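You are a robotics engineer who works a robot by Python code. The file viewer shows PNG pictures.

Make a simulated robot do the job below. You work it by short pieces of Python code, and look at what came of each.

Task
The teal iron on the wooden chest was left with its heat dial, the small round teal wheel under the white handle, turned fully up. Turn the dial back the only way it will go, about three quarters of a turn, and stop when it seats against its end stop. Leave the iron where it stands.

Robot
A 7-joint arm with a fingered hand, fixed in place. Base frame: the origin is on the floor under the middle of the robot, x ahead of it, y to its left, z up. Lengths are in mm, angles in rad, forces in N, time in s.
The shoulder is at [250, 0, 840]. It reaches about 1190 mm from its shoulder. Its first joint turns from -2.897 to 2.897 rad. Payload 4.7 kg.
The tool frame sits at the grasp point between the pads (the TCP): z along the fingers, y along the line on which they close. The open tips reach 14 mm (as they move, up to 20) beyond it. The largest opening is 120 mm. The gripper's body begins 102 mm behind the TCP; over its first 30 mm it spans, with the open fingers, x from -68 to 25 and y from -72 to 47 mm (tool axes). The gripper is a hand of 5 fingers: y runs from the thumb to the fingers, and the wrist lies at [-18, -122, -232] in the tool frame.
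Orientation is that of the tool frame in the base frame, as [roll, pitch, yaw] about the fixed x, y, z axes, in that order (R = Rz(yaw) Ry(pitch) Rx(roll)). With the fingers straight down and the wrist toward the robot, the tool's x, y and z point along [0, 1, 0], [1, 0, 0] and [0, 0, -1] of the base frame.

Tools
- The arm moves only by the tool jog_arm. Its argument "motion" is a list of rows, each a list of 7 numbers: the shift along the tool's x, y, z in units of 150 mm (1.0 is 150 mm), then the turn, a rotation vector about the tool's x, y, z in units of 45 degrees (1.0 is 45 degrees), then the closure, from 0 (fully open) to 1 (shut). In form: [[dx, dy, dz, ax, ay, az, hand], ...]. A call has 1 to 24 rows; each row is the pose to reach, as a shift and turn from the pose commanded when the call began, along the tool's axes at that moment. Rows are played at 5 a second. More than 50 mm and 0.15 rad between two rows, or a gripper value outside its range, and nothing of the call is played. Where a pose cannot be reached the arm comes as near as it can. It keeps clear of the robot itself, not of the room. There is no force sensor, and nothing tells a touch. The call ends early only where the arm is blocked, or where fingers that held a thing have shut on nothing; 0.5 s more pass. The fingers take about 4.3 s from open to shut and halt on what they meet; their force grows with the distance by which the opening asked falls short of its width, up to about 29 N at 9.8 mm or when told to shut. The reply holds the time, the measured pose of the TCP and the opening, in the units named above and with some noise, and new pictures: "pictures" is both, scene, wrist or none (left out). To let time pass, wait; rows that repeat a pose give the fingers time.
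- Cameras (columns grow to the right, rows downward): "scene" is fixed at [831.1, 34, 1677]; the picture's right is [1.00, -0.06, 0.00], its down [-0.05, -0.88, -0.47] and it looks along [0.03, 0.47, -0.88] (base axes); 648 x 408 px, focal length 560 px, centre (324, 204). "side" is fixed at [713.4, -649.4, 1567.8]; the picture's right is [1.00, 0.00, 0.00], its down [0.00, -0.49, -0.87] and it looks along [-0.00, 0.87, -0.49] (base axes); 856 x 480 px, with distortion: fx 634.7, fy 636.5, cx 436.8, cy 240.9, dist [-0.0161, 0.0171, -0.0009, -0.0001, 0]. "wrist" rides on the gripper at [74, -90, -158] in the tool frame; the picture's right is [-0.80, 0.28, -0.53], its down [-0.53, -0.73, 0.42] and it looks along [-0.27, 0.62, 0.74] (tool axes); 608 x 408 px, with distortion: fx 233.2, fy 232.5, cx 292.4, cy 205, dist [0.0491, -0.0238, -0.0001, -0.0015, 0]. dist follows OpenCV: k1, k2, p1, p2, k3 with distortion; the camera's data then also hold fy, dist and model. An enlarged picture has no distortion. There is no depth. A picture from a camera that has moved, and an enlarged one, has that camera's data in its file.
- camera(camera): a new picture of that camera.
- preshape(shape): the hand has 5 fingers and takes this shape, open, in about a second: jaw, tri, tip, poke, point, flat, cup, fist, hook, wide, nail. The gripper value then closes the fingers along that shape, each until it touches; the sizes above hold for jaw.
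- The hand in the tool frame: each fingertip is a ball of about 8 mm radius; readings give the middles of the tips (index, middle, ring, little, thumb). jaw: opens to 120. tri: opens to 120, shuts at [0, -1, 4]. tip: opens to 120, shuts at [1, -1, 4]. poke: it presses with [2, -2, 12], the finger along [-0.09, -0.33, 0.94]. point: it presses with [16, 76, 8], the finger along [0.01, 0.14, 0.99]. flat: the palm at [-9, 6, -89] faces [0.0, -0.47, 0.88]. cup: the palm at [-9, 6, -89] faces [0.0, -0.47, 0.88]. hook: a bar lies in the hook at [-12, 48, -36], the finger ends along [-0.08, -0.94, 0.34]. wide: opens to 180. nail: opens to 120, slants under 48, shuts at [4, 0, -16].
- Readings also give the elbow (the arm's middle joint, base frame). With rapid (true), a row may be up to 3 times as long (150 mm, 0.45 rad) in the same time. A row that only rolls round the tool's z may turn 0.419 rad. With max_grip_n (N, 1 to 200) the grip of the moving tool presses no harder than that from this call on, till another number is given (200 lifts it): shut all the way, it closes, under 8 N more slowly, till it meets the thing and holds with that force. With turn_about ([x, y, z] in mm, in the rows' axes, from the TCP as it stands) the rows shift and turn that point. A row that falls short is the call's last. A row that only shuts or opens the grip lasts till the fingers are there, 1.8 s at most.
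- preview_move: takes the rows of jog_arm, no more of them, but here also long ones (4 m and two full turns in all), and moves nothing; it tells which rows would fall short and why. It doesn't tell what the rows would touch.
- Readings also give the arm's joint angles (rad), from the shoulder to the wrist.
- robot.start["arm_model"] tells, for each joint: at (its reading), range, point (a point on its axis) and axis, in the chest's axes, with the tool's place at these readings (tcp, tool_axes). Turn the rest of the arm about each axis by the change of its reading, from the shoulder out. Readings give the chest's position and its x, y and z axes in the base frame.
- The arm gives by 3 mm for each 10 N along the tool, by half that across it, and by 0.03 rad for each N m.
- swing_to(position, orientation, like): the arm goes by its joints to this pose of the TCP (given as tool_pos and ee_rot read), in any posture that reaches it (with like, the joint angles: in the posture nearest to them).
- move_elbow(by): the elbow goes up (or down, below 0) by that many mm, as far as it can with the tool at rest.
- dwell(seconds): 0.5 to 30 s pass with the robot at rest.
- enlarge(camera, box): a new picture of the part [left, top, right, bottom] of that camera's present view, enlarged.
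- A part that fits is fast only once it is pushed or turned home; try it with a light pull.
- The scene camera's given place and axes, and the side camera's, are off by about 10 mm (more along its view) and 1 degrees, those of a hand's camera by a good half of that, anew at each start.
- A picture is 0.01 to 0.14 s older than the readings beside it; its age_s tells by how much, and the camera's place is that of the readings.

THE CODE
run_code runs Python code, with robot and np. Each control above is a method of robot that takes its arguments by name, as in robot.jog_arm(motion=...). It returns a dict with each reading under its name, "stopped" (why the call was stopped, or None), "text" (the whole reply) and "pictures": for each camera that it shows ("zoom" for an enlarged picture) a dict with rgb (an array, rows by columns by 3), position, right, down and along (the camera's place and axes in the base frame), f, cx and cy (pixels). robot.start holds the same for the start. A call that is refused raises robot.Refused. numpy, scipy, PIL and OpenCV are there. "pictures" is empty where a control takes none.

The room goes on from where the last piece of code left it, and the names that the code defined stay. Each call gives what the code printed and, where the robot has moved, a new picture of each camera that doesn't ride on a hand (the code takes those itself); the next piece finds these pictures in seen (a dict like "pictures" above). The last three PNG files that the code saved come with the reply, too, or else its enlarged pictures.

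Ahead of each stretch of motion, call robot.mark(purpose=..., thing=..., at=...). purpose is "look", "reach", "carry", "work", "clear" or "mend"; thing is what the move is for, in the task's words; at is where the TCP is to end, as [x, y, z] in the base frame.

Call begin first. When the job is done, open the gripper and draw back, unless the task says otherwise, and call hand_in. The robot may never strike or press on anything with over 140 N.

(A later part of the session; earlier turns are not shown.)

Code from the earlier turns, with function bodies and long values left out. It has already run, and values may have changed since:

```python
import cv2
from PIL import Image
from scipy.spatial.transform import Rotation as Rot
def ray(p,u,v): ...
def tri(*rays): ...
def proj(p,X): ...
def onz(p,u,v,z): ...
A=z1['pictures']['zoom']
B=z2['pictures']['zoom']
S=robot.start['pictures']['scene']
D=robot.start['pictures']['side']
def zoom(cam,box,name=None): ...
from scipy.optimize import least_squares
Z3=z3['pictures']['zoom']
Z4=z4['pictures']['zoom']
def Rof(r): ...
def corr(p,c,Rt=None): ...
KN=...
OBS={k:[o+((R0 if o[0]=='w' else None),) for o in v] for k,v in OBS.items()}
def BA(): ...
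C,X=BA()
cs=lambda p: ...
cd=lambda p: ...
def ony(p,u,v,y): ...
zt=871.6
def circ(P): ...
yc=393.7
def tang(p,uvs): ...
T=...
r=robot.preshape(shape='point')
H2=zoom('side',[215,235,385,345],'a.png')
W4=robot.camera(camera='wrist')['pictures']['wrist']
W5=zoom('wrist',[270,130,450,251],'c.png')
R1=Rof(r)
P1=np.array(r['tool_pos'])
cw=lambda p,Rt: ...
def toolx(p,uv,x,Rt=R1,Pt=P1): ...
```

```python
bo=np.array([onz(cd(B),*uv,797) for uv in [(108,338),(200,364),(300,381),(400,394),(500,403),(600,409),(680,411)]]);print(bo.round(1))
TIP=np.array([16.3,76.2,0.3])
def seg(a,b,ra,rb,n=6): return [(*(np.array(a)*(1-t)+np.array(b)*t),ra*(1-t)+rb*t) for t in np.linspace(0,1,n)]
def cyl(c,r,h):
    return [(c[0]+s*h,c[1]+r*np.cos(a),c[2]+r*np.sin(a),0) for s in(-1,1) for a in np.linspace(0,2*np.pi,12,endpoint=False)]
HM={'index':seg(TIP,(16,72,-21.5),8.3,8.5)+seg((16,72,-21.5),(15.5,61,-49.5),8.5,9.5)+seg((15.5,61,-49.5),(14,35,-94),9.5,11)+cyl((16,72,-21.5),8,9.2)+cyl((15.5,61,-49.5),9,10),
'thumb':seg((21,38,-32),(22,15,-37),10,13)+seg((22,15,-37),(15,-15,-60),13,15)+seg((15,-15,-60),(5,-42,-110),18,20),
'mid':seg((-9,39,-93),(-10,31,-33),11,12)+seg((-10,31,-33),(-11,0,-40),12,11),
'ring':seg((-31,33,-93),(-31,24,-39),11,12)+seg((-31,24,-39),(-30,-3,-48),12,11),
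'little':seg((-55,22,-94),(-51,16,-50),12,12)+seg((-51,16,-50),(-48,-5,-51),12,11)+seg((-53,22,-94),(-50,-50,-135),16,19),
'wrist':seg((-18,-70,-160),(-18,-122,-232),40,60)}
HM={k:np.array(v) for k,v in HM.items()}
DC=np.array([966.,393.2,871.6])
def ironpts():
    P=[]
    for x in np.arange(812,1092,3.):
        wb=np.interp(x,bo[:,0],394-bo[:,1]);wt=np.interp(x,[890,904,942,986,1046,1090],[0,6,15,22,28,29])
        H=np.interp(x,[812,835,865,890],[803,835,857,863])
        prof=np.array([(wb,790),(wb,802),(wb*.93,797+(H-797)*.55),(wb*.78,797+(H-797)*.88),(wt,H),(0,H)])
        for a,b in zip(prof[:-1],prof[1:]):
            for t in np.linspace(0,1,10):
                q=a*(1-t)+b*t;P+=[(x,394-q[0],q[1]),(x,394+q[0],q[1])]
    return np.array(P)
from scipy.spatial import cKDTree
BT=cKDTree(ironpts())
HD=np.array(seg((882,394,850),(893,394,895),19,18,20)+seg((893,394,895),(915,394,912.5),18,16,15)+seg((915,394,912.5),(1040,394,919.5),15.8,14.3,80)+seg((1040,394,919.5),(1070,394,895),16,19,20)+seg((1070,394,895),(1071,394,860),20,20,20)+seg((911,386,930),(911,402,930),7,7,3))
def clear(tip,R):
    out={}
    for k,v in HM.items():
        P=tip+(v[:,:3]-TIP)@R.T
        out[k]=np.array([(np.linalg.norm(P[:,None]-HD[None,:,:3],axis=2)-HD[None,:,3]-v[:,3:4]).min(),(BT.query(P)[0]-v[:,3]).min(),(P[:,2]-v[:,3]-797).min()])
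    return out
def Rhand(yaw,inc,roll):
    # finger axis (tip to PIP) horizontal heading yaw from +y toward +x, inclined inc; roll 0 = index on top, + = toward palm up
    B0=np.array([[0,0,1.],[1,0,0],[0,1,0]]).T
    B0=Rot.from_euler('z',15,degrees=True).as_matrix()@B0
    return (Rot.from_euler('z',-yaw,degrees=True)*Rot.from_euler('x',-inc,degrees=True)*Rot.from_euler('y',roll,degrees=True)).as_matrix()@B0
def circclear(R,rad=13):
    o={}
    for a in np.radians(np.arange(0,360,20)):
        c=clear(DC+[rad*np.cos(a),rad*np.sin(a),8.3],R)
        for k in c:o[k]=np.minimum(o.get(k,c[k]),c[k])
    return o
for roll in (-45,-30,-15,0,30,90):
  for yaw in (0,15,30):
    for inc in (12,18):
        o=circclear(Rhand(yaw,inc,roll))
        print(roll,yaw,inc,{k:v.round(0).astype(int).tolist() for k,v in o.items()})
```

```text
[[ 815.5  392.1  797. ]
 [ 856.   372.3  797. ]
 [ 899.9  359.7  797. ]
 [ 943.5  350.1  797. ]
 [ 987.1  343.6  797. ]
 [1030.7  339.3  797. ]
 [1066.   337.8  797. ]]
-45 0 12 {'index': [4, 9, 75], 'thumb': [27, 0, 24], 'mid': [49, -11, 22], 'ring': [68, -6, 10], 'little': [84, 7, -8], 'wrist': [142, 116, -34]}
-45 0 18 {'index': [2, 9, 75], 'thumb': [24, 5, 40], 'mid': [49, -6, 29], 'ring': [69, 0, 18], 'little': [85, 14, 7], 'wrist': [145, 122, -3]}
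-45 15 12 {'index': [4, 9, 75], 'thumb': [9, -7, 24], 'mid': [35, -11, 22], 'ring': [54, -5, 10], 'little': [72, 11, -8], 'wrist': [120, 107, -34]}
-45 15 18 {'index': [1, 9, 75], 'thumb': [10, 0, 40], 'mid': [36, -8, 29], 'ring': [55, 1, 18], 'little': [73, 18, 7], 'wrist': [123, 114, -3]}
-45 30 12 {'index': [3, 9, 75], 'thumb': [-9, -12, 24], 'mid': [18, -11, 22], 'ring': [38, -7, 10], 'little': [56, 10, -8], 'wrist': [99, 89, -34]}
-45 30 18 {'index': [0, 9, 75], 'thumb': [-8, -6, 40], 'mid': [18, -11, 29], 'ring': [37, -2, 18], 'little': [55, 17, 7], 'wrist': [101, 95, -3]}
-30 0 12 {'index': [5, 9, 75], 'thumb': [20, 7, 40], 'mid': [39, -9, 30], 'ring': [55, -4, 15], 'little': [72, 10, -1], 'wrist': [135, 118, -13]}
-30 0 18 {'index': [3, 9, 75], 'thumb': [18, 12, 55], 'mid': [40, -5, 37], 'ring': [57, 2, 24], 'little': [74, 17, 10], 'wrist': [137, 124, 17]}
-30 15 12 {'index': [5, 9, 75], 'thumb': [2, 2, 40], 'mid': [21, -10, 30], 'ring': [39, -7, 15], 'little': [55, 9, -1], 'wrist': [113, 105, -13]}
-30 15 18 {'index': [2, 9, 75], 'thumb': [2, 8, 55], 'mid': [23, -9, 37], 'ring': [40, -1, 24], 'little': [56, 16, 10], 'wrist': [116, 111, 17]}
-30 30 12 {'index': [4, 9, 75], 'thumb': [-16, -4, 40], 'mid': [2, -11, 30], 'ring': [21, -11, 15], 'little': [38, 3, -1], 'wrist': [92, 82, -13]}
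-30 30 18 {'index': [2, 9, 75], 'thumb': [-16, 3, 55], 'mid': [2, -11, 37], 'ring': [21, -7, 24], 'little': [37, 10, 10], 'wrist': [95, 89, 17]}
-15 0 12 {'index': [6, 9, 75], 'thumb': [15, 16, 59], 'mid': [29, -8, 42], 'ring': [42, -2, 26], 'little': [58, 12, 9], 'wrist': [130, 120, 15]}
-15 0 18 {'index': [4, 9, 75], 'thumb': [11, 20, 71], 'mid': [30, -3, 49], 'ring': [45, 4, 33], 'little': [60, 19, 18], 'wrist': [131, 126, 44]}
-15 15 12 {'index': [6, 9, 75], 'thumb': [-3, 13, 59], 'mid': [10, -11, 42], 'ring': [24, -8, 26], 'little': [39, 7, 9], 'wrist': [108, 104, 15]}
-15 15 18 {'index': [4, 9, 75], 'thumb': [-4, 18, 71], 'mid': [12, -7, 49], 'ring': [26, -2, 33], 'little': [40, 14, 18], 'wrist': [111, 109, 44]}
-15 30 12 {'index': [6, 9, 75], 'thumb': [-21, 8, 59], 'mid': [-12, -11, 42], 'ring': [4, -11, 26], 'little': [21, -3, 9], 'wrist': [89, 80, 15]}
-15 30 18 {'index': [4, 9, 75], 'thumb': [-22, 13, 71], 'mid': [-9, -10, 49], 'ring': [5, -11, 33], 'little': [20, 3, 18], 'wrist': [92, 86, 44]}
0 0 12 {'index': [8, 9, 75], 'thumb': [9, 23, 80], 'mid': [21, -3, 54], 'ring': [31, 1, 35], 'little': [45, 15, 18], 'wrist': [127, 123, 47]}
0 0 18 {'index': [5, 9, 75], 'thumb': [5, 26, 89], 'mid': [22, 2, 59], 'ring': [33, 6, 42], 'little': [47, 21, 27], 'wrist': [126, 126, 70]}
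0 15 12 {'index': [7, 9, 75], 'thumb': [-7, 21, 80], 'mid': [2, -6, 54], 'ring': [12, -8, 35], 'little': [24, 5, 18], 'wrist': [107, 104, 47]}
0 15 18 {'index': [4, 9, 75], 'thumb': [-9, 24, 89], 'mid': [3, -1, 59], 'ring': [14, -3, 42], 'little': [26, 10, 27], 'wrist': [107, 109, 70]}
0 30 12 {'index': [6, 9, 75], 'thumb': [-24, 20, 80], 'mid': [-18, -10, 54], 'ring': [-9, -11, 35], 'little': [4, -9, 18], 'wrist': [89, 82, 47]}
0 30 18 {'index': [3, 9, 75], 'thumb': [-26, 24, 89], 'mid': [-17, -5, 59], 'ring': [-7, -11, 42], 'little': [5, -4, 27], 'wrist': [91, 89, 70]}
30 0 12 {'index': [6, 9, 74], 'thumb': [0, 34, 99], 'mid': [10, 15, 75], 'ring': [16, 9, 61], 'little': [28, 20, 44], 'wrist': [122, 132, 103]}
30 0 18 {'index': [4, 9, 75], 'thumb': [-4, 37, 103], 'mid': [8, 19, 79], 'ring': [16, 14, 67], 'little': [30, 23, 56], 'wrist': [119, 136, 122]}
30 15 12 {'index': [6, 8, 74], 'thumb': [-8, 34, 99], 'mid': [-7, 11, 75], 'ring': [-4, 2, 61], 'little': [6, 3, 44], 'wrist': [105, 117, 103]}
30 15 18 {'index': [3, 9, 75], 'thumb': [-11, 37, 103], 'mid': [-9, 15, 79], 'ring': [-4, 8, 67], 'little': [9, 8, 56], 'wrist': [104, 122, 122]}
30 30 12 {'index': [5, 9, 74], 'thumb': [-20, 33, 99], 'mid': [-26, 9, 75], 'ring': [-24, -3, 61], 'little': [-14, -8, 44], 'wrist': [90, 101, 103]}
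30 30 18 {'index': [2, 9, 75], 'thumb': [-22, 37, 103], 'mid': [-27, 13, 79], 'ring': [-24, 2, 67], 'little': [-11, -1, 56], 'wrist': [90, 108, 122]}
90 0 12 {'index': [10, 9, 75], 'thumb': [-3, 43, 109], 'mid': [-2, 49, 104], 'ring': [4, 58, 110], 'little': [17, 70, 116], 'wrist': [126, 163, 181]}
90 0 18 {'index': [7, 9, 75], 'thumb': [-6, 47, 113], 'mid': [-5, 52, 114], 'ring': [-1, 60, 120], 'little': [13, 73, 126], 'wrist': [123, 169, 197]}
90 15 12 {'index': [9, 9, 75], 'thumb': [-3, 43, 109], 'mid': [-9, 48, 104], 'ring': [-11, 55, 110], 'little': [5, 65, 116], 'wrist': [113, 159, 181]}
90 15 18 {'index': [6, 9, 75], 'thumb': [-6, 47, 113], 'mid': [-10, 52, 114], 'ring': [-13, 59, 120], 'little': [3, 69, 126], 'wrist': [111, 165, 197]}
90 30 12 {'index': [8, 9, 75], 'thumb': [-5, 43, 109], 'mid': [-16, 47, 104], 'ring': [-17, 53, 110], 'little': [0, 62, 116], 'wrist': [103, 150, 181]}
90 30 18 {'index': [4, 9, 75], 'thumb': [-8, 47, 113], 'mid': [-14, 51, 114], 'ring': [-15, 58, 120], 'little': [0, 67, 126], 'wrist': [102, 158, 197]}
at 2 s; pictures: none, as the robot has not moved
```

```python
AM=robot.start['arm_model'];CH=np.array(robot.start['chest position'])
qa=np.array(AM['at']);RG=np.array(AM['range']);JP=np.array(AM['point']);JA=np.array(AM['axis']);JA/=np.linalg.norm(JA,axis=1)[:,None]
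def fk(q):
    R=np.eye(3);t=np.zeros(3);pts=[]
    for i in range(7):
        pts.append(R@JP[i]+t+CH)
        M=Rot.from_rotvec(JA[i]*(q[i]-qa[i])).as_matrix()
        t=R@(JP[i]-M@JP[i])+t;R=R@M
    return R@np.array(AM['tcp'])+t+CH,R@np.array(AM['tool_axes']).T,np.array(pts)
def ik(P,R,q0):
    def f(q):
        p,Rq,_=fk(q);return np.r_[p-P,300*Rot.from_matrix(Rq@R.T).as_rotvec(),2*(q-q0)]
    s=least_squares(f,np.clip(q0,RG[:,0]+1e-3,RG[:,1]-1e-3),bounds=(RG[:,0],RG[:,1]));return s.x,np.linalg.norm(s.fun[:6])
def cc(R,rad=13):
    o={}
    for a in np.radians([0,45,90,135,180,270]):
        c=clear(DC+[rad*np.cos(a),rad*np.sin(a),8.3],R)
        for k in c:o[k]=np.minimum(o.get(k,c[k]),c[k])
    return o
res=[]
for roll in (-15,0,15,30,45,60,90,110):
  for yaw in (-30,-20,-10):
    for inc in (6,12,17):
        R=Rhand(yaw,inc,roll);o=cc(R)
        m=min(v.min() for v in o.values())
        d=R@(TIP-np.array([16,72,-21.5]));di=np.degrees(np.arcsin(-d[2]/np.linalg.norm(d)))
        if m>4:
            P=DC+[0,0,8]-R@TIP;q,e=ik(P,R,qa)
            print(roll,yaw,inc,'distal',round(di),{k:v.round(0).astype(int).tolist() for k,v in o.items()},q.round(2),round(e,1),fk(q)[2][5].round())
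```

```text
0 -30 17 distal 16 {'index': [5, 9, 75], 'thumb': [14, 27, 88], 'mid': [40, 5, 59], 'ring': [63, 11, 41], 'little': [84, 24, 25], 'wrist': [151, 134, 66]} [-0.12  0.62  0.35  1.22  1.34  1.42 -0.71] 0.0 [989.  90. 928.]
0 -20 17 distal 16 {'index': [6, 9, 75], 'thumb': [12, 27, 88], 'mid': [39, 5, 59], 'ring': [55, 11, 41], 'little': [73, 25, 25], 'wrist': [149, 136, 66]} [-0.13  0.45  0.5   1.3   1.46  1.26 -0.75] 0.1 [936.  91. 928.]
15 -30 6 distal 4 {'index': [9, 8, 73], 'thumb': [15, 27, 88], 'mid': [39, 6, 59], 'ring': [55, 11, 41], 'little': [70, 24, 19], 'wrist': [153, 132, 53]} [-0.12  0.64  0.34  1.25  1.4   1.47 -0.44] 0.0 [985.  87. 910.]
15 -30 12 distal 10 {'index': [7, 9, 75], 'thumb': [12, 30, 93], 'mid': [36, 10, 64], 'ring': [57, 15, 47], 'little': [74, 29, 30], 'wrist': [150, 136, 76]} [-0.12  0.6   0.33  1.25  1.32  1.41 -0.43] 0.0 [983.  91. 938.]
15 -30 17 distal 15 {'index': [5, 9, 75], 'thumb': [9, 33, 96], 'mid': [34, 14, 68], 'ring': [57, 18, 52], 'little': [76, 33, 39], 'wrist': [147, 140, 92]} [-0.13  0.58  0.32  1.25  1.26  1.36 -0.42] 0.0 [980.  97. 961.]
15 -20 6 distal 4 {'index': [9, 8, 73], 'thumb': [13, 27, 88], 'mid': [36, 5, 59], 'ring': [44, 9, 41], 'little': [58, 23, 19], 'wrist': [150, 134, 53]} [-0.13  0.48  0.48  1.34  1.53  1.32 -0.5 ] 0.1 [932.  89. 910.]
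15 -20 12 distal 10 {'index': [7, 9, 75], 'thumb': [10, 30, 93], 'mid': [34, 9, 64], 'ring': [46, 13, 47], 'little': [62, 27, 30], 'wrist': [147, 138, 76]} [-0.14  0.44  0.47  1.34  1.44  1.26 -0.47] 0.1 [930.  93. 938.]
15 -20 17 distal 15 {'index': [5, 9, 75], 'thumb': [7, 33, 96], 'mid': [31, 13, 68], 'ring': [47, 16, 52], 'little': [64, 32, 39], 'wrist': [144, 141, 92]} [-0.14  0.42  0.46  1.34  1.37  1.2  -0.44] 0.1 [928.  99. 961.]
15 -10 12 distal 10 {'index': [7, 9, 75], 'thumb': [7, 30, 93], 'mid': [27, 8, 64], 'ring': [35, 9, 47], 'little': [49, 24, 30], 'wrist': [136, 135, 76]} [-0.16  0.27  0.64  1.38  1.59  1.1  -0.5 ] 0.1 [879. 104. 938.]
15 -10 17 distal 15 {'index': [5, 9, 75], 'thumb': [4, 32, 96], 'mid': [27, 11, 68], 'ring': [36, 13, 52], 'little': [52, 28, 39], 'wrist': [135, 138, 92]} [-0.17  0.24  0.64  1.37  1.5   1.04 -0.45] 0.1 [878. 110. 961.]
30 -30 6 distal 3 {'index': [8, 6, 72], 'thumb': [10, 32, 95], 'mid': [32, 15, 66], 'ring': [51, 19, 50], 'little': [66, 34, 32], 'wrist': [149, 138, 83]} [-0.13  0.62  0.29  1.25  1.3   1.45 -0.13] 0.0 [988.  93. 945.]
30 -30 12 distal 9 {'index': [6, 8, 74], 'thumb': [7, 35, 99], 'mid': [29, 19, 75], 'ring': [50, 22, 61], 'little': [68, 38, 44], 'wrist': [145, 142, 103]} [-0.14  0.59  0.28  1.26  1.22  1.39 -0.12] 0.0 [984. 100. 973.]
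30 -20 6 distal 3 {'index': [9, 6, 72], 'thumb': [9, 32, 95], 'mid': [29, 14, 66], 'ring': [40, 16, 50], 'little': [54, 31, 32], 'wrist': [146, 139, 83]} [-0.14  0.47  0.41  1.36  1.42  1.29 -0.17] 0.0 [935.  94. 945.]
30 -20 12 distal 9 {'index': [6, 9, 74], 'thumb': [6, 35, 99], 'mid': [26, 19, 75], 'ring': [41, 19, 61], 'little': [56, 35, 44], 'wrist': [143, 143, 103]} [-0.15  0.44  0.4   1.36  1.33  1.23 -0.14] 0.0 [933. 102. 973.]
30 -10 6 distal 3 {'index': [8, 6, 72], 'thumb': [7, 32, 95], 'mid': [23, 13, 66], 'ring': [28, 11, 50], 'little': [40, 24, 32], 'wrist': [136, 136, 83]} [-0.16  0.31  0.56  1.42  1.56  1.13 -0.21] 0.1 [884. 104. 945.]
45 -30 6 distal 3 {'index': [9, 6, 72], 'thumb': [5, 36, 101], 'mid': [25, 25, 73], 'ring': [44, 27, 62], 'little': [64, 42, 49], 'wrist': [144, 142, 109]} [-0.14  0.64  0.23  1.23  1.2   1.47  0.19] 0.0 [998. 103. 977.]
45 -20 6 distal 3 {'index': [9, 6, 72], 'thumb': [5, 36, 101], 'mid': [21, 24, 73], 'ring': [37, 24, 62], 'little': [50, 37, 49], 'wrist': [143, 145, 109]} [-0.14  0.5   0.33  1.35  1.31  1.3   0.16] 0.0 [947. 102. 977.]
45 -10 6 distal 3 {'index': [9, 6, 72], 'thumb': [4, 36, 101], 'mid': [16, 23, 73], 'ring': [25, 20, 62], 'little': [37, 30, 49], 'wrist': [134, 143, 109]} [-0.17  0.35  0.45  1.43  1.43  1.13  0.14] 0.0 [897. 110. 977.]
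at 2 s; pictures: none, as the robot has not moved
```

```python
RW=Rhand(-20,14,10)
print({k:v.round(0).tolist() for k,v in circclear(RW).items()})
fd=RW@(TIP-np.array([15.5,61,-49.5]));fd[2]=0;fd/=np.linalg.norm(fd);print(fd)
CMD={'P':np.array([498.,133.,997.2]),'R':np.array([[0,1,0],[1,0,0],[0,0,-1.]]).T}
def rows_for(poses):
    return [[*(CMD['R'].T@(P-CMD['P'])/150),*(Rot.from_matrix(CMD['R'].T@R).as_rotvec()/(np.pi/4)),0.0] for P,R in poses]
def go(poses,**kw):
    rr=robot.jog_arm(motion=[[float(x) for x in row] for row in rows_for(poses)],**kw)
    CMD['P'],CMD['R']=poses[-1]
    if rr['stopped']: print('STOPPED',rr['text'])
    return rr
def tipof(rr): return np.array(rr['tool_pos'])+Rof(rr)@np.array(rr['fingertips'][0])
a0=np.radians(140);RAD=13
first=DC+[RAD*np.cos(a0),RAD*np.sin(a0),8.3]
pre=first-fd*62+[0,0,9]
t0=CMD['P']+CMD['R']@TIP
b=[t0,t0+[200,10,0],pre-fd*110+[-20,0,45],pre]
rv=Rot.from_matrix(CMD['R'].T@RW).as_rotvec()
N=20;poses=[]
for i in range(1,N+1):
    u=i/N;s=u*u*(3-2*u)
    tip=(1-s)**3*b[0]+3*s*(1-s)**2*b[1]+3*s*s*(1-s)*b[2]+s**3*b[3]
    u2=min(1,u/0.9);s2=u2*u2*(3-2*u2)
    R=CMD['R']@Rot.from_rotvec(rv*s2).as_matrix()
    poses.append((tip-R@TIP,R))
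    c=np.array(list(clear(tip,R).values())).min(0)
    print(i,tip.round(),c.round())
rw=np.array(rows_for(poses));d=np.diff(np.r_[np.zeros((1,7)),rw],axis=0)
print((np.linalg.norm(d[:,:3],axis=1)*150).max(),(np.linalg.norm(d[:,3:6],axis=1)*np.pi/4).max())
print(robot.preview_move(motion=rw.tolist())['text'])
print('bottle',tri(ray(cs(S),600,318),ray(cd(D),738,284)))
```

```text
{'index': [7.0, 9.0, 75.0], 'thumb': [11.0, 29.0, 92.0], 'mid': [35.0, 8.0, 62.0], 'ring': [49.0, 12.0, 45.0], 'little': [65.0, 26.0, 30.0], 'wrist': [147.0, 137.0, 74.0]}
[-0.30643822  0.95189055  0.        ]
1 [579. 150. 997.] [385. 378. 192.]
2 [591. 150. 997.] [375. 369. 191.]
3 [611. 152. 996.] [359. 355. 191.]
4 [637. 155. 995.] [338. 337. 190.]
5 [668. 159. 993.] [313. 316. 187.]
6 [703. 165. 989.] [286. 291. 184.]
7 [741. 173. 984.] [256. 264. 178.]
8 [780. 183. 977.] [226. 237. 172.]
9 [819. 196. 969.] [198. 211. 164.]
10 [855. 210. 960.] [171. 185. 153.]
11 [887. 226. 950.] [147. 162. 135.]
12 [915. 244. 940.] [128. 138. 116.]
13 [938. 261. 929.] [110. 115.  99.]
14 [954. 279. 920.] [92. 94. 83.]
15 [966. 296. 911.] [75. 75. 68.]
16 [972. 311. 903.] [61. 58. 57.]
17 [975. 324. 897.] [49. 45. 48.]
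18 [976. 334. 893.] [41. 35. 43.]
19 [975. 340. 890.] [36. 30. 40.]
20 [975. 343. 889.] [35. 28. 39.]
41.4018869568353 0.11806628147345627
every row is in reach
fingertips at the last pose, as now bent (base frame): [[975.0, 342.0, 888.0], [937.0, 239.0, 893.0], [939.0, 226.0, 877.0], [939.0, 220.0, 863.0], [962.0, 298.0, 907.0]]
bottle (array([1201.4820154 ,  218.78824836, 1001.42267017]), [1.2870577098352032, 1.2870577098348006])
at 2 s; pictures: scene, side
```

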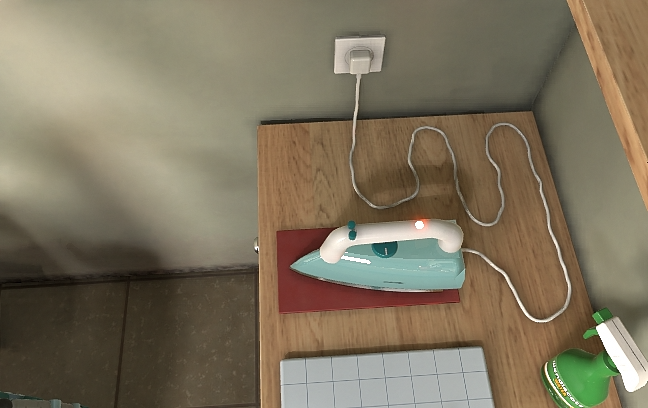

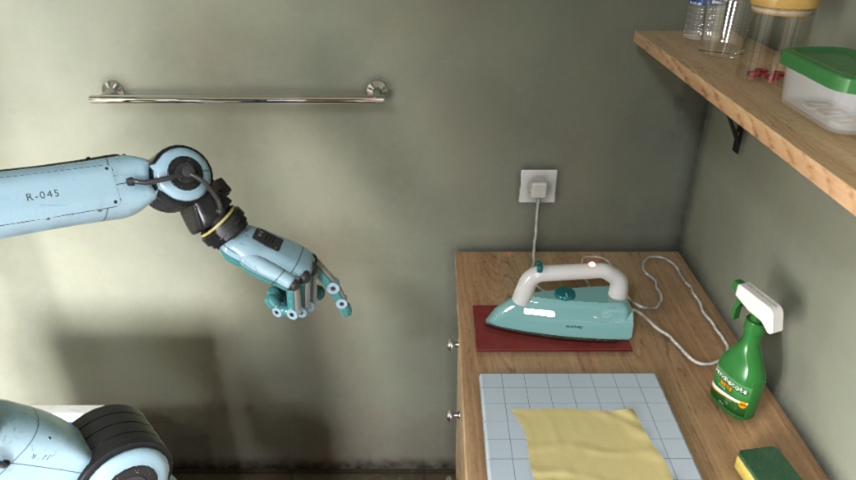

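```python
robot.mark(purpose='reach',thing='heat dial of the iron',at=[float(v) for v in poses[-1][0].round()])
r2=go(poses,pictures='wrist');print(r2['text'])
print(tipof(r2),pre,Rot.from_matrix(Rof(r2)@RW.T).as_rotvec())
Image.fromarray(r2['pictures']['wrist']['rgb']).resize((1216,816),Image.LANCZOS).save('a.png')
S2=zoom('scene',[335,225,443,293],'b.png')
W6=zoom('wrist',[235,115,385,216],'c.png')
```

```text
time_s: 6.1
tool_pos: [911.1, 297.7, 888.5]
ee_rot: [-2.259, -1.269, 1.282]
gripper_width: 114.0
shape: point
fingertips: [[16.1, 74.5, 0.3], [-11.5, -9.2, -67.6], [-30.1, -12.2, -74.9], [-43.6, -12.1, -79.6], [21.6, 37.7, -31.8]]
joint angles: [-0.061, 0.476, 0.403, 1.361, 1.4, 1.311, -0.56]
elbow: [575.6, 17.9, 1184.4]
joints allow a turn about the tool's z of: [1.92, -1.396]
chest position: [250.8, 0.2, 840.1]
chest axes: [[1.0, 0.0, -0.0001], [0.0, 1.0, 0.0], [0.0001, 0.0, 1.0]]
[973.29920109 341.71831496 886.71189153] [975.04059206 342.53902494 888.9       ] [-0.00139869  0.00424772  0.00385706]
at 6 s; pictures: scene, side, a.png, b.png, c.png
```

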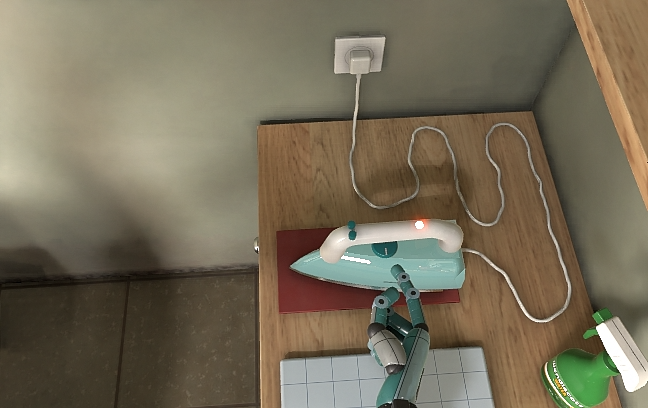

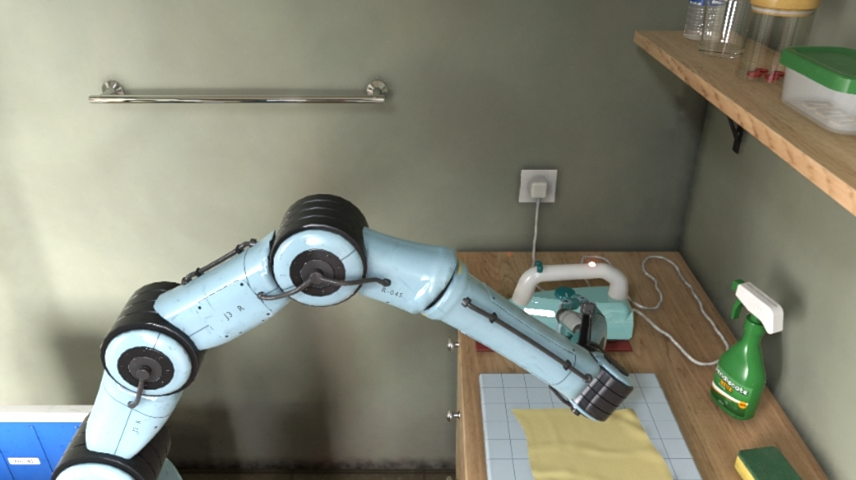

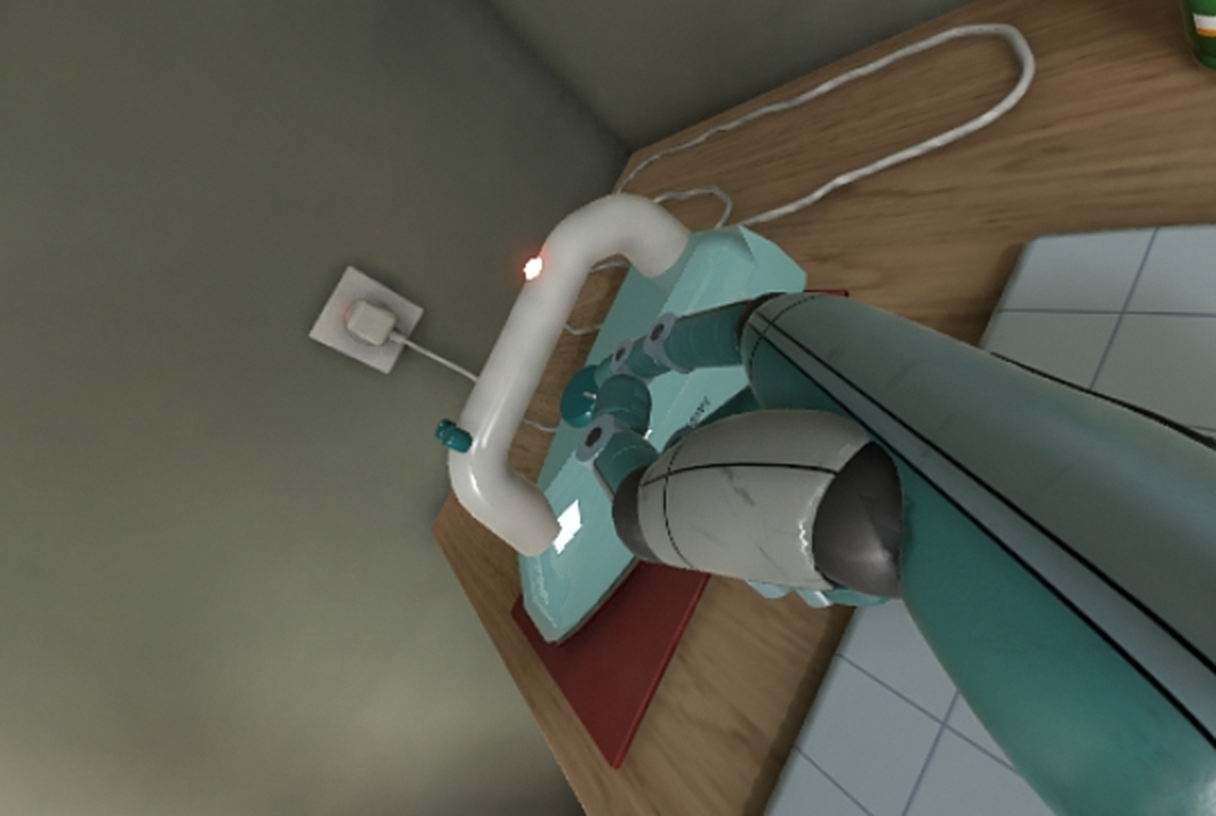

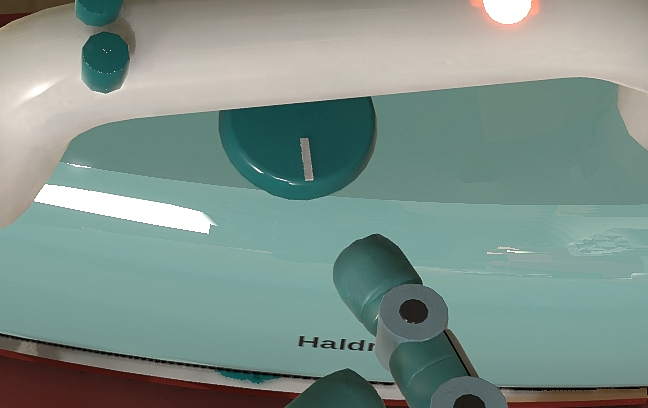

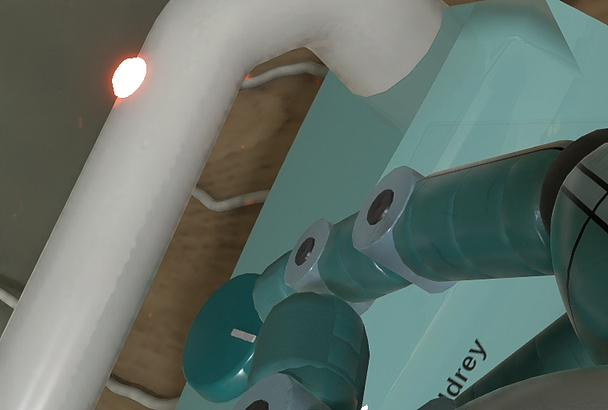

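```python
D2=zoom('side',[520,268,620,324],'a.png')
S3=zoom('scene',[325,225,475,320],'b.png')
W7=zoom('wrist',[140,110,440,400],'c.png')
rs=[robot.camera(camera='scene') for _ in range(6)]
print(rs[0].keys()); print(rs[0]['text'])
R2=Rof(r2);P2=np.array(r2['tool_pos'])
for n in X: print(n,proj(cw(W6,R2),X[n]).round(1),proj(cw(W7,R2),X[n]).round(1))
F2=P2+np.array(r2['fingertips'])@R2.T
for p in (cs(S2),cs(S3),cd(D2),cw(W6,R2)): print(proj(p,F2[[0,4]]).round(1).tolist())
```

```text
dict_keys(['stopped', 'text', 'taken', 'pictures'])
taken
matFL [[ 286.5 1092.1]] [[325.5 391.5]]
matBL [[ 80.7 779.4]] [[253.  281.4]]
matFR [[759.2 117.1]] [[492.   48.1]]
markin [[228.7 329.1]] [[305.2 122.8]]
markout [[250.6 336.9]] [[312.9 125.5]]
btnN [[-54.1 416.8]] [[205.5 153.6]]
btnF [[-70.1 401.8]] [[199.9 148.4]]
lamp [[121.1  71.1]] [[267.2  31.9]]
sole [[172.7 848.4]] [[285.4 305.7]]
soleR [[652.  180.3]] [[454.3  70.4]]
txt [[453.5 385.9]] [[384.4 142.8]]
chestBL [[-77.7 609.6]] [[197.2 221.6]]
sock [[-320.7  220.4]] [[111.6  84.5]]
sock2 [[-240.    78.7]] [[140.   34.6]]
[[359.6, 275.4], [345.2, 417.1]]
[[302.2, 197.1], [292.0, 298.5]]
[[467.9, 273.4], [462.8, 313.2]]
[[290.0, 305.9], [317.2, 343.3]]
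at 6 s; pictures: a.png, b.png, c.png
```

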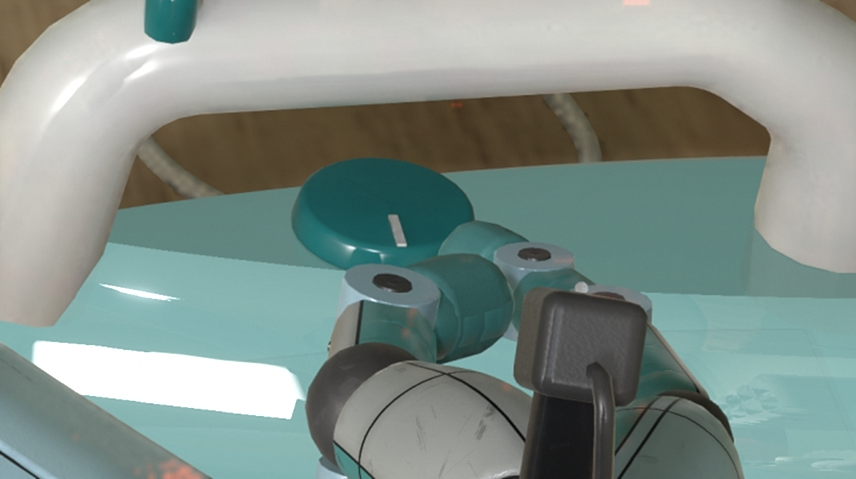

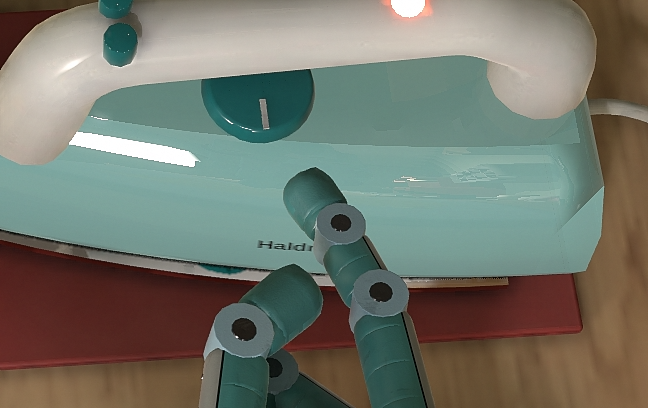

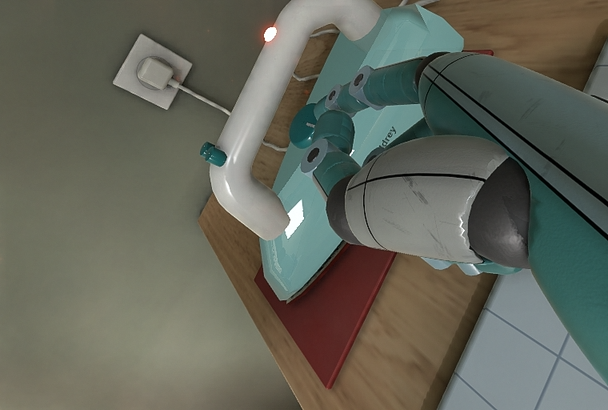

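```python
for n,p,uv,s in [('markin',W6,(232,332),1.5),('markout',W6,(254,339),2),('lamp',W6,(129,77),4),('matFL',W7,(329,387),1.5),('matBL',W7,(254,279),1.5),('matFR',W7,(492,51),1.5),('sole',W7,(287,302),2),('sock',W7,(113,83),1),('sock2',W7,(141,34),1),('chestBL',W7,(198,218),1.5)]:
    OBS[n].append(('w',p,uv,s,R2))
OBS['DIP']=[('s',S2,(413,311),1,None),('d',D2,(534,254),1.5,None),('w',W6,(304,251),1.5,R2)]
OBS['PIP']=[('s',S3,(380.5,291.5),1,None),('w',W6,(380,207),1.5,R2)]
OBS['TIP_']=[('s',S3,(244,328),1,None),('d',D2,(392,283),1.5,None),('w',W7,(313,154),1,R2)]
KN+=[('s',S2,(371,270),4,F2[0],None),('d',D2,(478,262),8,F2[0],None),('w',W6,(293,300),6,F2[0],R2),('s',S3,(292,296),4,F2[4],None),('d',D2,(463,303),8,F2[4],None)]
C,X=BA()
print('tip tri',tri(ray(cs(S2),371,270),ray(cd(D2),478,262),ray(cw(W6,R2),293,300)),F2[0])
for n in ('DIP','PIP','TIP_'): print(n,(R2.T@(X[n]-P2)).round(1))
zt=(X['markin'][2]+X['markout'][2])/2
for dz in (6,7,8,9):
    zb=zt-dz
    print(zb,circ([onz(cd(Z4),*uv,zb) for uv in [(286,283),(300,315),(340,343),(430,369),(500,354),(535,328),(543,302)]]),circ([onz(cs(Z3),*uv,zb) for uv in [(219,180),(228,217),(262,251),(300,260),(345,246),(370,215),(377,185)]]))
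T=[tang(cd(B),[(380,86),(520,81)]),tang(cd(B),[(590,144),(360,158)]),tang(cs(A),[(270,108),(420,98)]),tang(cs(A),[(480,155),(250,177)]),tang(cw(W6,R2),[(20,300),(110,110)]),tang(cw(W6,R2),[(108,375),(238,90)])]
for xx in (945,966,990):
    f=lambda v:[abs((np.array([xx,v[0],v[1]])-o)@n)-v[2] for o,n in T]
    s=least_squares(f,[393,918,14]);print(xx,s.x.round(1),s.fun.round(1))
```

```text
cost 17.801378699243052 86 max 2.56
s [10.3  3.5 -2.9] [ 0.25 -0.24 -0.72]
d [ 0.2  9.  -8.4] [ 0.1   0.13 -0.25]
w [5.6 6.3 2.4] [-0.06 -0.02  0.15]
matFL [791.2 321.7 784.1] [0.8 0.9 1. ]
matBL [791.4 469.9 784.2] [0.9 1.2 1.1]
matFR [1088.9  320.3  784.1] [1.1 1.3 1.1]
markin [965.4 386.5 870.1] [0.5 1.  0.8]
markout [965.3 374.5 869.9] [0.5 0.9 0.8]
btnN [910.2 385.7 931.9] [0.8 1.3 1.3]
btnF [910.3 401.9 932. ] [0.8 1.7 1.8]
lamp [1010.2  393.2  931.6] [0.8 1.4 1.3]
sole [810.7 395.1 792.5] [0.9 1.2 1.4]
soleR [1062.8  338.3  792.2] [1.4 1.6 1.9]
txt [979.8 347.4 818.8] [0.9 1.3 1.5]
chestBL [762.2 705.2 779.2] [1.8 4.8 3.8]
sock [909.3 712.4 991.4] [1.3 3.3 1.6]
sock2 [991.4 711.2 991.6] [1.3 3.4 1.5]
DIP [981.7 325.3 901.1] [0.5 0.9 0.9]
PIP [990.3 297.5 908.5] [0.6 1.  1.1]
TIP_ [941.7 283.4 922.6] [0.5 1.  1. ]
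d (128, 305) [131. 304.]
d (650, 348) [649. 348.]
d (680, 382) [677. 380.]
w (152, 205) [155. 202.]
w (228, 260) [230. 257.]
w (318, 300) [318. 297.]
w (225, 305) [219. 274.]
s (371, 270) [364. 272.]
d (478, 262) [473. 266.]
w (293, 300) [291. 303.]
s (292, 296) [295. 297.]
d (463, 303) [468. 306.]
tip tri (array([974.67810532, 342.22327323, 886.92354485]), [0.4741155880251108, 0.5195290015994204, 0.6331669338318281]) [973.29920109 341.71831496 886.71189153]
DIP [ 25.9  69.4 -20.3]
PIP [ 25.7  60.1 -48.9]
TIP_ [ 31.1   9.7 -35.3]
864.019331983008 (array([964.80000134, 390.27835835]), np.float64(20.659388618797845)) (array([964.9321474 , 392.39759116]), np.float64(20.68021292635615))
863.019331983008 (array([965.16126713, 391.76040816]), np.float64(20.68909684115225)) (array([965.08460426, 392.83571876]), np.float64(20.705741677241278))
862.019331983008 (array([965.52253291, 393.24245797]), np.float64(20.71880506344835)) (array([965.23706113, 393.27384636]), np.float64(20.731270428157583))
861.019331983008 (array([965.88379869, 394.72450778]), np.float64(20.74851328578178)) (array([965.38951799, 393.71197396]), np.float64(20.75679917910495))
945 [393.9 912.7  15.2] [ 0.2  0.2  0.1  0.1 -0.2 -0.3]
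966 [393.7 914.   14.9] [ 0.1  0.2  0.  -0.  -0.1 -0.2]
990 [393.5 915.4  14.7] [-0.   0.2 -0.1 -0.1  0.1 -0.1]
at 6 s; pictures: none, as the robot has not moved
```

```python
DC=np.array([965.4,393.3,870.0]);OFF=np.array([-1.2,-0.6,-2.1])
def pose(tip,R=None):
    R=RW if R is None else R
    return (np.array(tip)-OFF-R@TIP,R)
def cmdtip(): return CMD['P']+CMD['R']@TIP+OFF
def cpt(deg,z,rad=13.5): return np.array([DC[0]+rad*np.cos(np.radians(deg)),DC[1]+rad*np.sin(np.radians(deg)),z])
t0=cmdtip();t1=cpt(140,875.5)
ss=[.06,.2,.4,.6,.78,.91,.98,1,1,1];zz=[886.5,885.7,884.6,883.5,882.6,882,881,879,877,875.5]
ps=[pose([*(t0+(t1-t0)*s)[:2],z]) for s,z in zip(ss,zz)]
robot.mark(purpose='reach',thing='heat dial of the iron',at=[float(v) for v in ps[-1][0].round()])
def report(rr):
    print('t',rr['time_s'],'cmd tip',cmdtip().round(1),'meas tip',tipof(rr).round(1),'finger',rr['fingertips'][0],'tcp err',(np.array(rr['tool_pos'])-CMD['P']).round(1),'rot err',Rot.from_matrix(Rof(rr)@CMD['R'].T).as_rotvec().round(4))
def look():
    return zoom('scene',[335,215,443,283],'a.png'),zoom('side',[520,268,620,324],'b.png'),zoom('wrist',[250,140,370,221],'c.png')
r3=go(ps);report(r3);L=look()
```

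```text
t 8.5 cmd tip [955.1 402.  875.5] meas tip [955.  401.7 876.3] finger [16.1, 74.5, 0.3] tcp err [ 0.3 -0.2 -1.2] rot err [-0.0014  0.0042  0.0039]
at 8 s; pictures: scene, side, a.png, b.png, c.png
```

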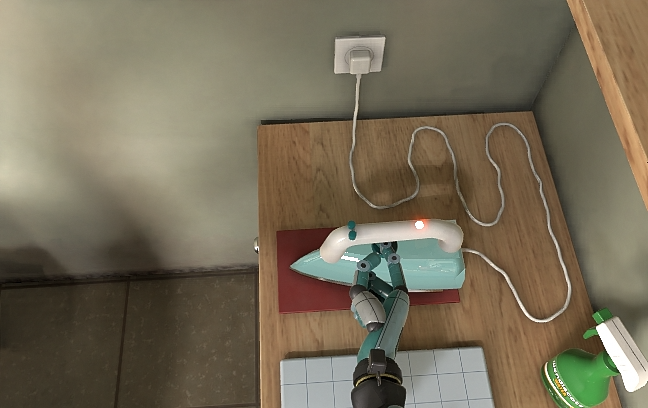

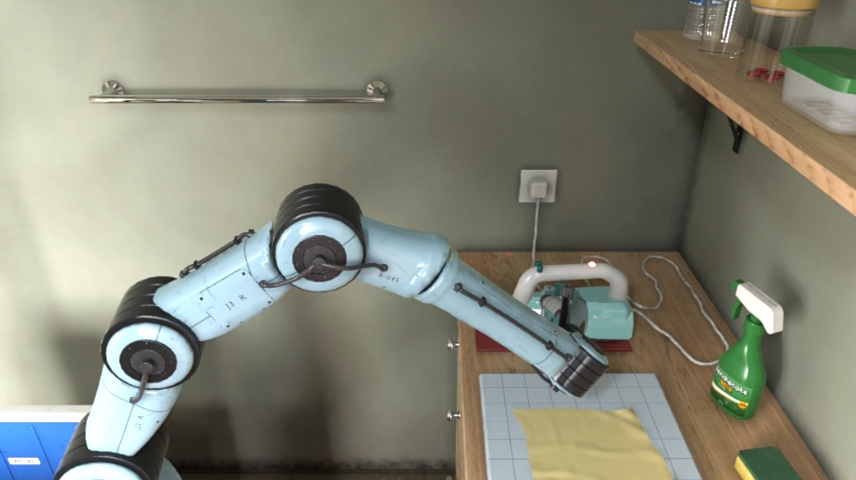

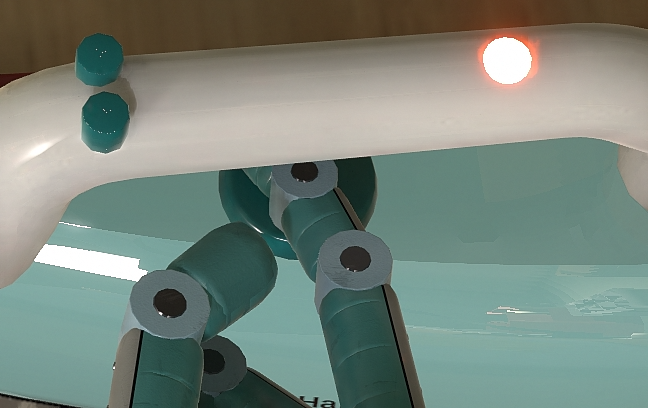

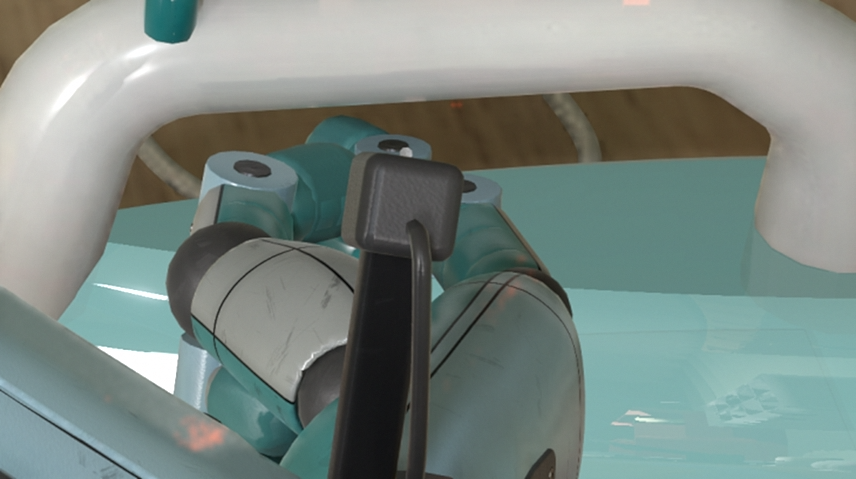

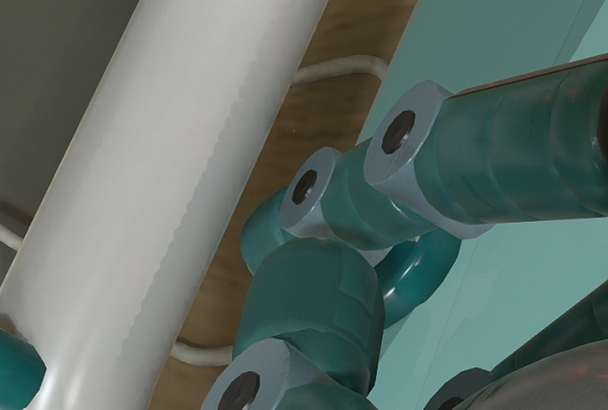

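```python
print(r3['text'])
def blob(p,uv,rad=22):
    im=p['rgb'].astype(float);g=cv2.GaussianBlur(im.mean(2),(0,0),1.0);u,v=map(int,uv)
    sub=g[v-rad:v+rad+1,u-rad:u+rad+1];gb=cv2.GaussianBlur(im[...,2],(0,0),1.0)[v-rad:v+rad+1,u-rad:u+rad+1]
    th=(gb[rad,rad]+np.percentile(gb,75))/2
    n,lab=cv2.connectedComponents((gb<th).astype(np.uint8));m=lab==lab[rad,rad]
    yy,xx=np.nonzero(m);return np.array([xx.mean()+u-rad,yy.mean()+v-rad])
def norm(p,uv): return (np.array(uv)-[p['cx'],p['cy']])/p['f']
R3=Rof(r3)
b_old=dict(s=blob(S2,(413,311)),d=blob(D2,(534,254)),w=blob(W6,(304,251)))
b_new=dict(s=(304,171),d=(393,146),w=blob(L[2],(305,187)))
print(b_old,b_new)
print('DIP in wrist cam',norm(W6,b_old['w']),norm(L[2],b_new['w']),'PIP',norm(W6,blob(W6,(380,207),26)),norm(L[2],blob(L[2],(399,132),30)))
Xo=tri(ray(cs(S2),*b_old['s']),ray(cd(D2),534,254))[0];Xn=tri(ray(cs(L[0]),*b_new['s']),ray(cd(L[1]),*b_new['d']))[0]
print('DIP move',Xn-Xo,'cmd',t1-t0,'read',tipof(r3)-tipof(r2))
Xo=tri(ray(cs(S3),*blob(S3,(244,328))),ray(cd(D2),392,283))[0];Xn=tri(ray(cs(L[0]),*blob(L[0],(170,303),26)),ray(cd(L[1]),252,169))[0]
print('thumb move',Xn-Xo)
print(proj(cw(L[2],R3),np.array([X['markin'],X['markout'],DC])))
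```

```text
time_s: 8.5
tool_pos: [892.8, 357.7, 878.1]
ee_rot: [-2.259, -1.269, 1.282]
gripper_width: 114.0
shape: point
fingertips: [[16.1, 74.5, 0.3], [-11.5, -9.2, -67.6], [-30.1, -12.2, -74.9], [-43.6, -12.1, -79.6], [21.6, 37.7, -31.8]]
joint angles: [-0.152, 0.456, 0.428, 1.389, 1.464, 1.237, -0.586]
elbow: [568.1, 47.4, 1180.4]
joints allow a turn about the tool's z of: [1.92, -1.396]
chest position: [250.8, 0.2, 840.1]
chest axes: [[1.0, 0.0, -0.0001], [0.0, 1.0, -0.0001], [0.0001, 0.0001, 1.0]]
{'s': array([413.51594747, 310.76923077]), 'd': array([534.28862974, 253.62390671]), 'w': array([304.10322581, 250.30967742])} {'s': (304, 171), 'd': (393, 146), 'w': array([303.54956897, 185.92887931])}
DIP in wrist cam [ 0.07515888 -0.12057586] [ 0.0748512  -0.12075583] PIP [ 0.15463559 -0.16718572] [ 0.15459862 -0.16738985]
DIP move [-18.42384895  59.98359638 -11.39757545] cmd [-18.78219204  60.03860779 -11.3       ] read [-18.3  60.  -10.4]
thumb move [-18.38977187  60.01498252 -11.37470073]
[[375.14599852 228.20231329]
 [416.92817124 237.62653793]
 [353.79802743 224.07789447]]
at 8 s; pictures: none, as the robot has not moved
```

```python
DIP0=Xn.copy();CT0=cmdtip().copy();WD0=norm(L[2],b_new['w'])
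DIP0=tri(ray(cs(L[0]),*b_new['s']),ray(cd(L[1]),*b_new['d']))[0]
TH0=Xn.copy();L0=L
ps=[pose(cpt(140,z)) for z in (874,872.5)]
robot.mark(purpose='work',thing='heat dial of the iron',at=[float(v) for v in ps[-1][0].round()])
r4=go(ps);report(r4);L=look()
print('wrist DIP',norm(L[2],blob(L[2],(304,186)))-WD0)
print('side DIP',blob(L0[1],(393,146),16),blob(L[1],(393,152),16),'thumb',blob(L0[1],(252,169)),blob(L[1],(252,178)))
```

```text
t 9.2 cmd tip [955.1 402.  872.5] meas tip [955.4 401.3 874.8] finger [17.2, 74.4, -0.5] tcp err [ 0.2 -0.2 -1.5] rot err [ 0.0006 -0.0031  0.0028]
wrist DIP [-0.00684758 -0.0026524 ]
side DIP [391.94849785 144.30901288] [391.47118644 150.31186441] thumb [252.26899384 168.18069815] [249.05485232 179.10548523]
at 9 s; pictures: scene, side, a.png, b.png, c.png
```

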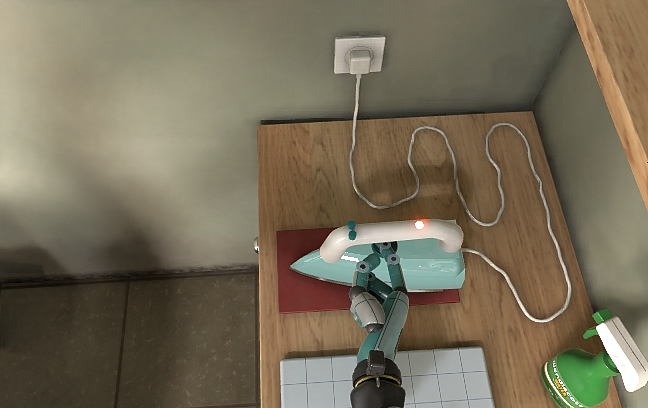

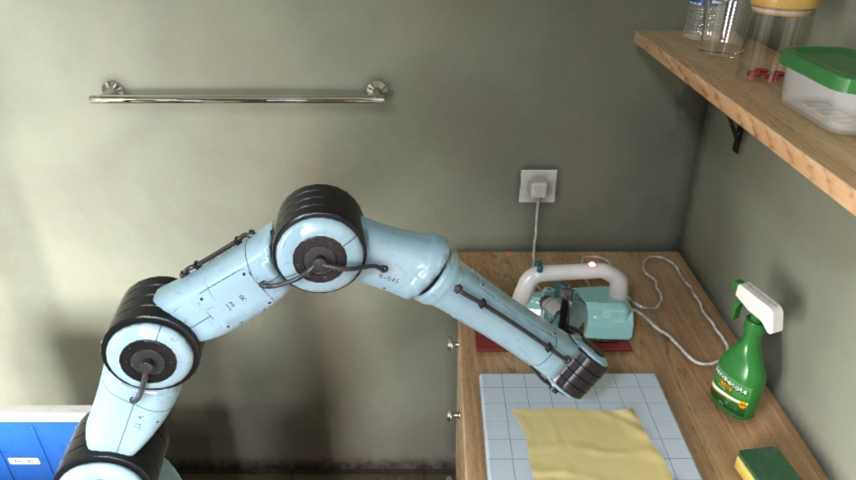

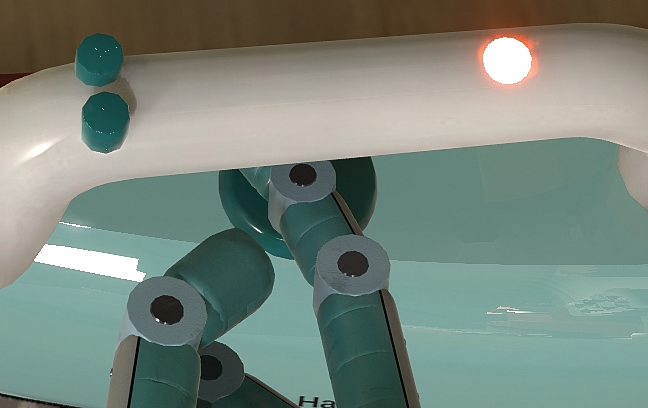

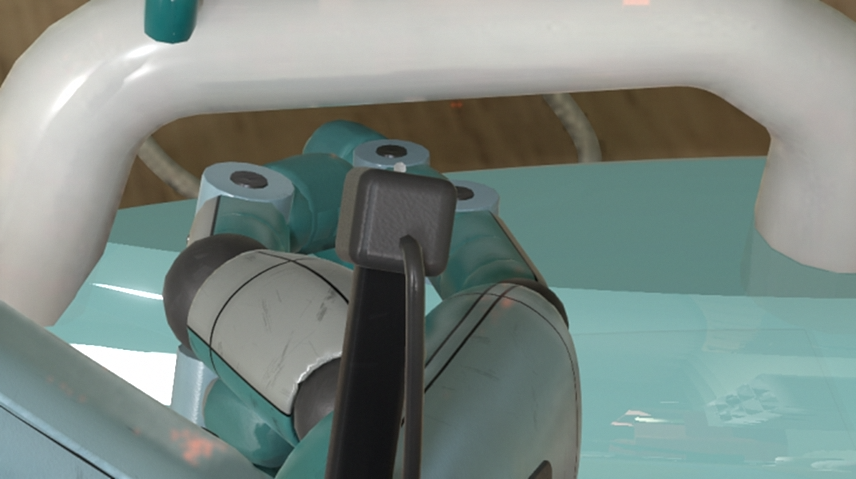

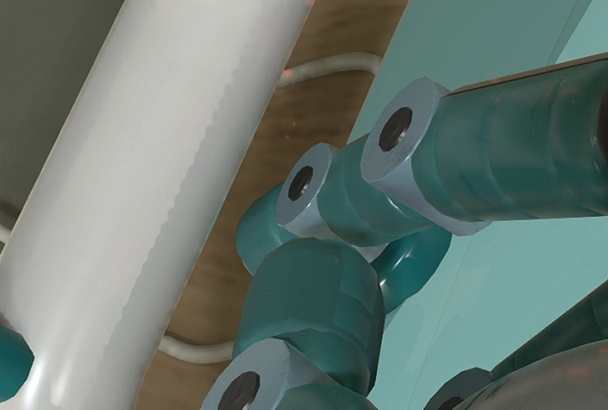

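```python
ZP=871.5
ps=[pose(cpt(a,ZP)) for a in (144,154,167,180,192,200)]
robot.mark(purpose='work',thing='heat dial of the iron',at=[float(v) for v in ps[-1][0].round()])
r5=go(ps);report(r5);L=look()
```

```text
t 10.7 cmd tip [952.7 388.7 871.5] meas tip [952.4 388.6 875.8] finger [17.2, 74.4, -0.5] tcp err [-0.3  0.3  0. ] rot err [ 0.0055 -0.008   0.0043]
at 11 s; pictures: scene, side, a.png, b.png, c.png
```

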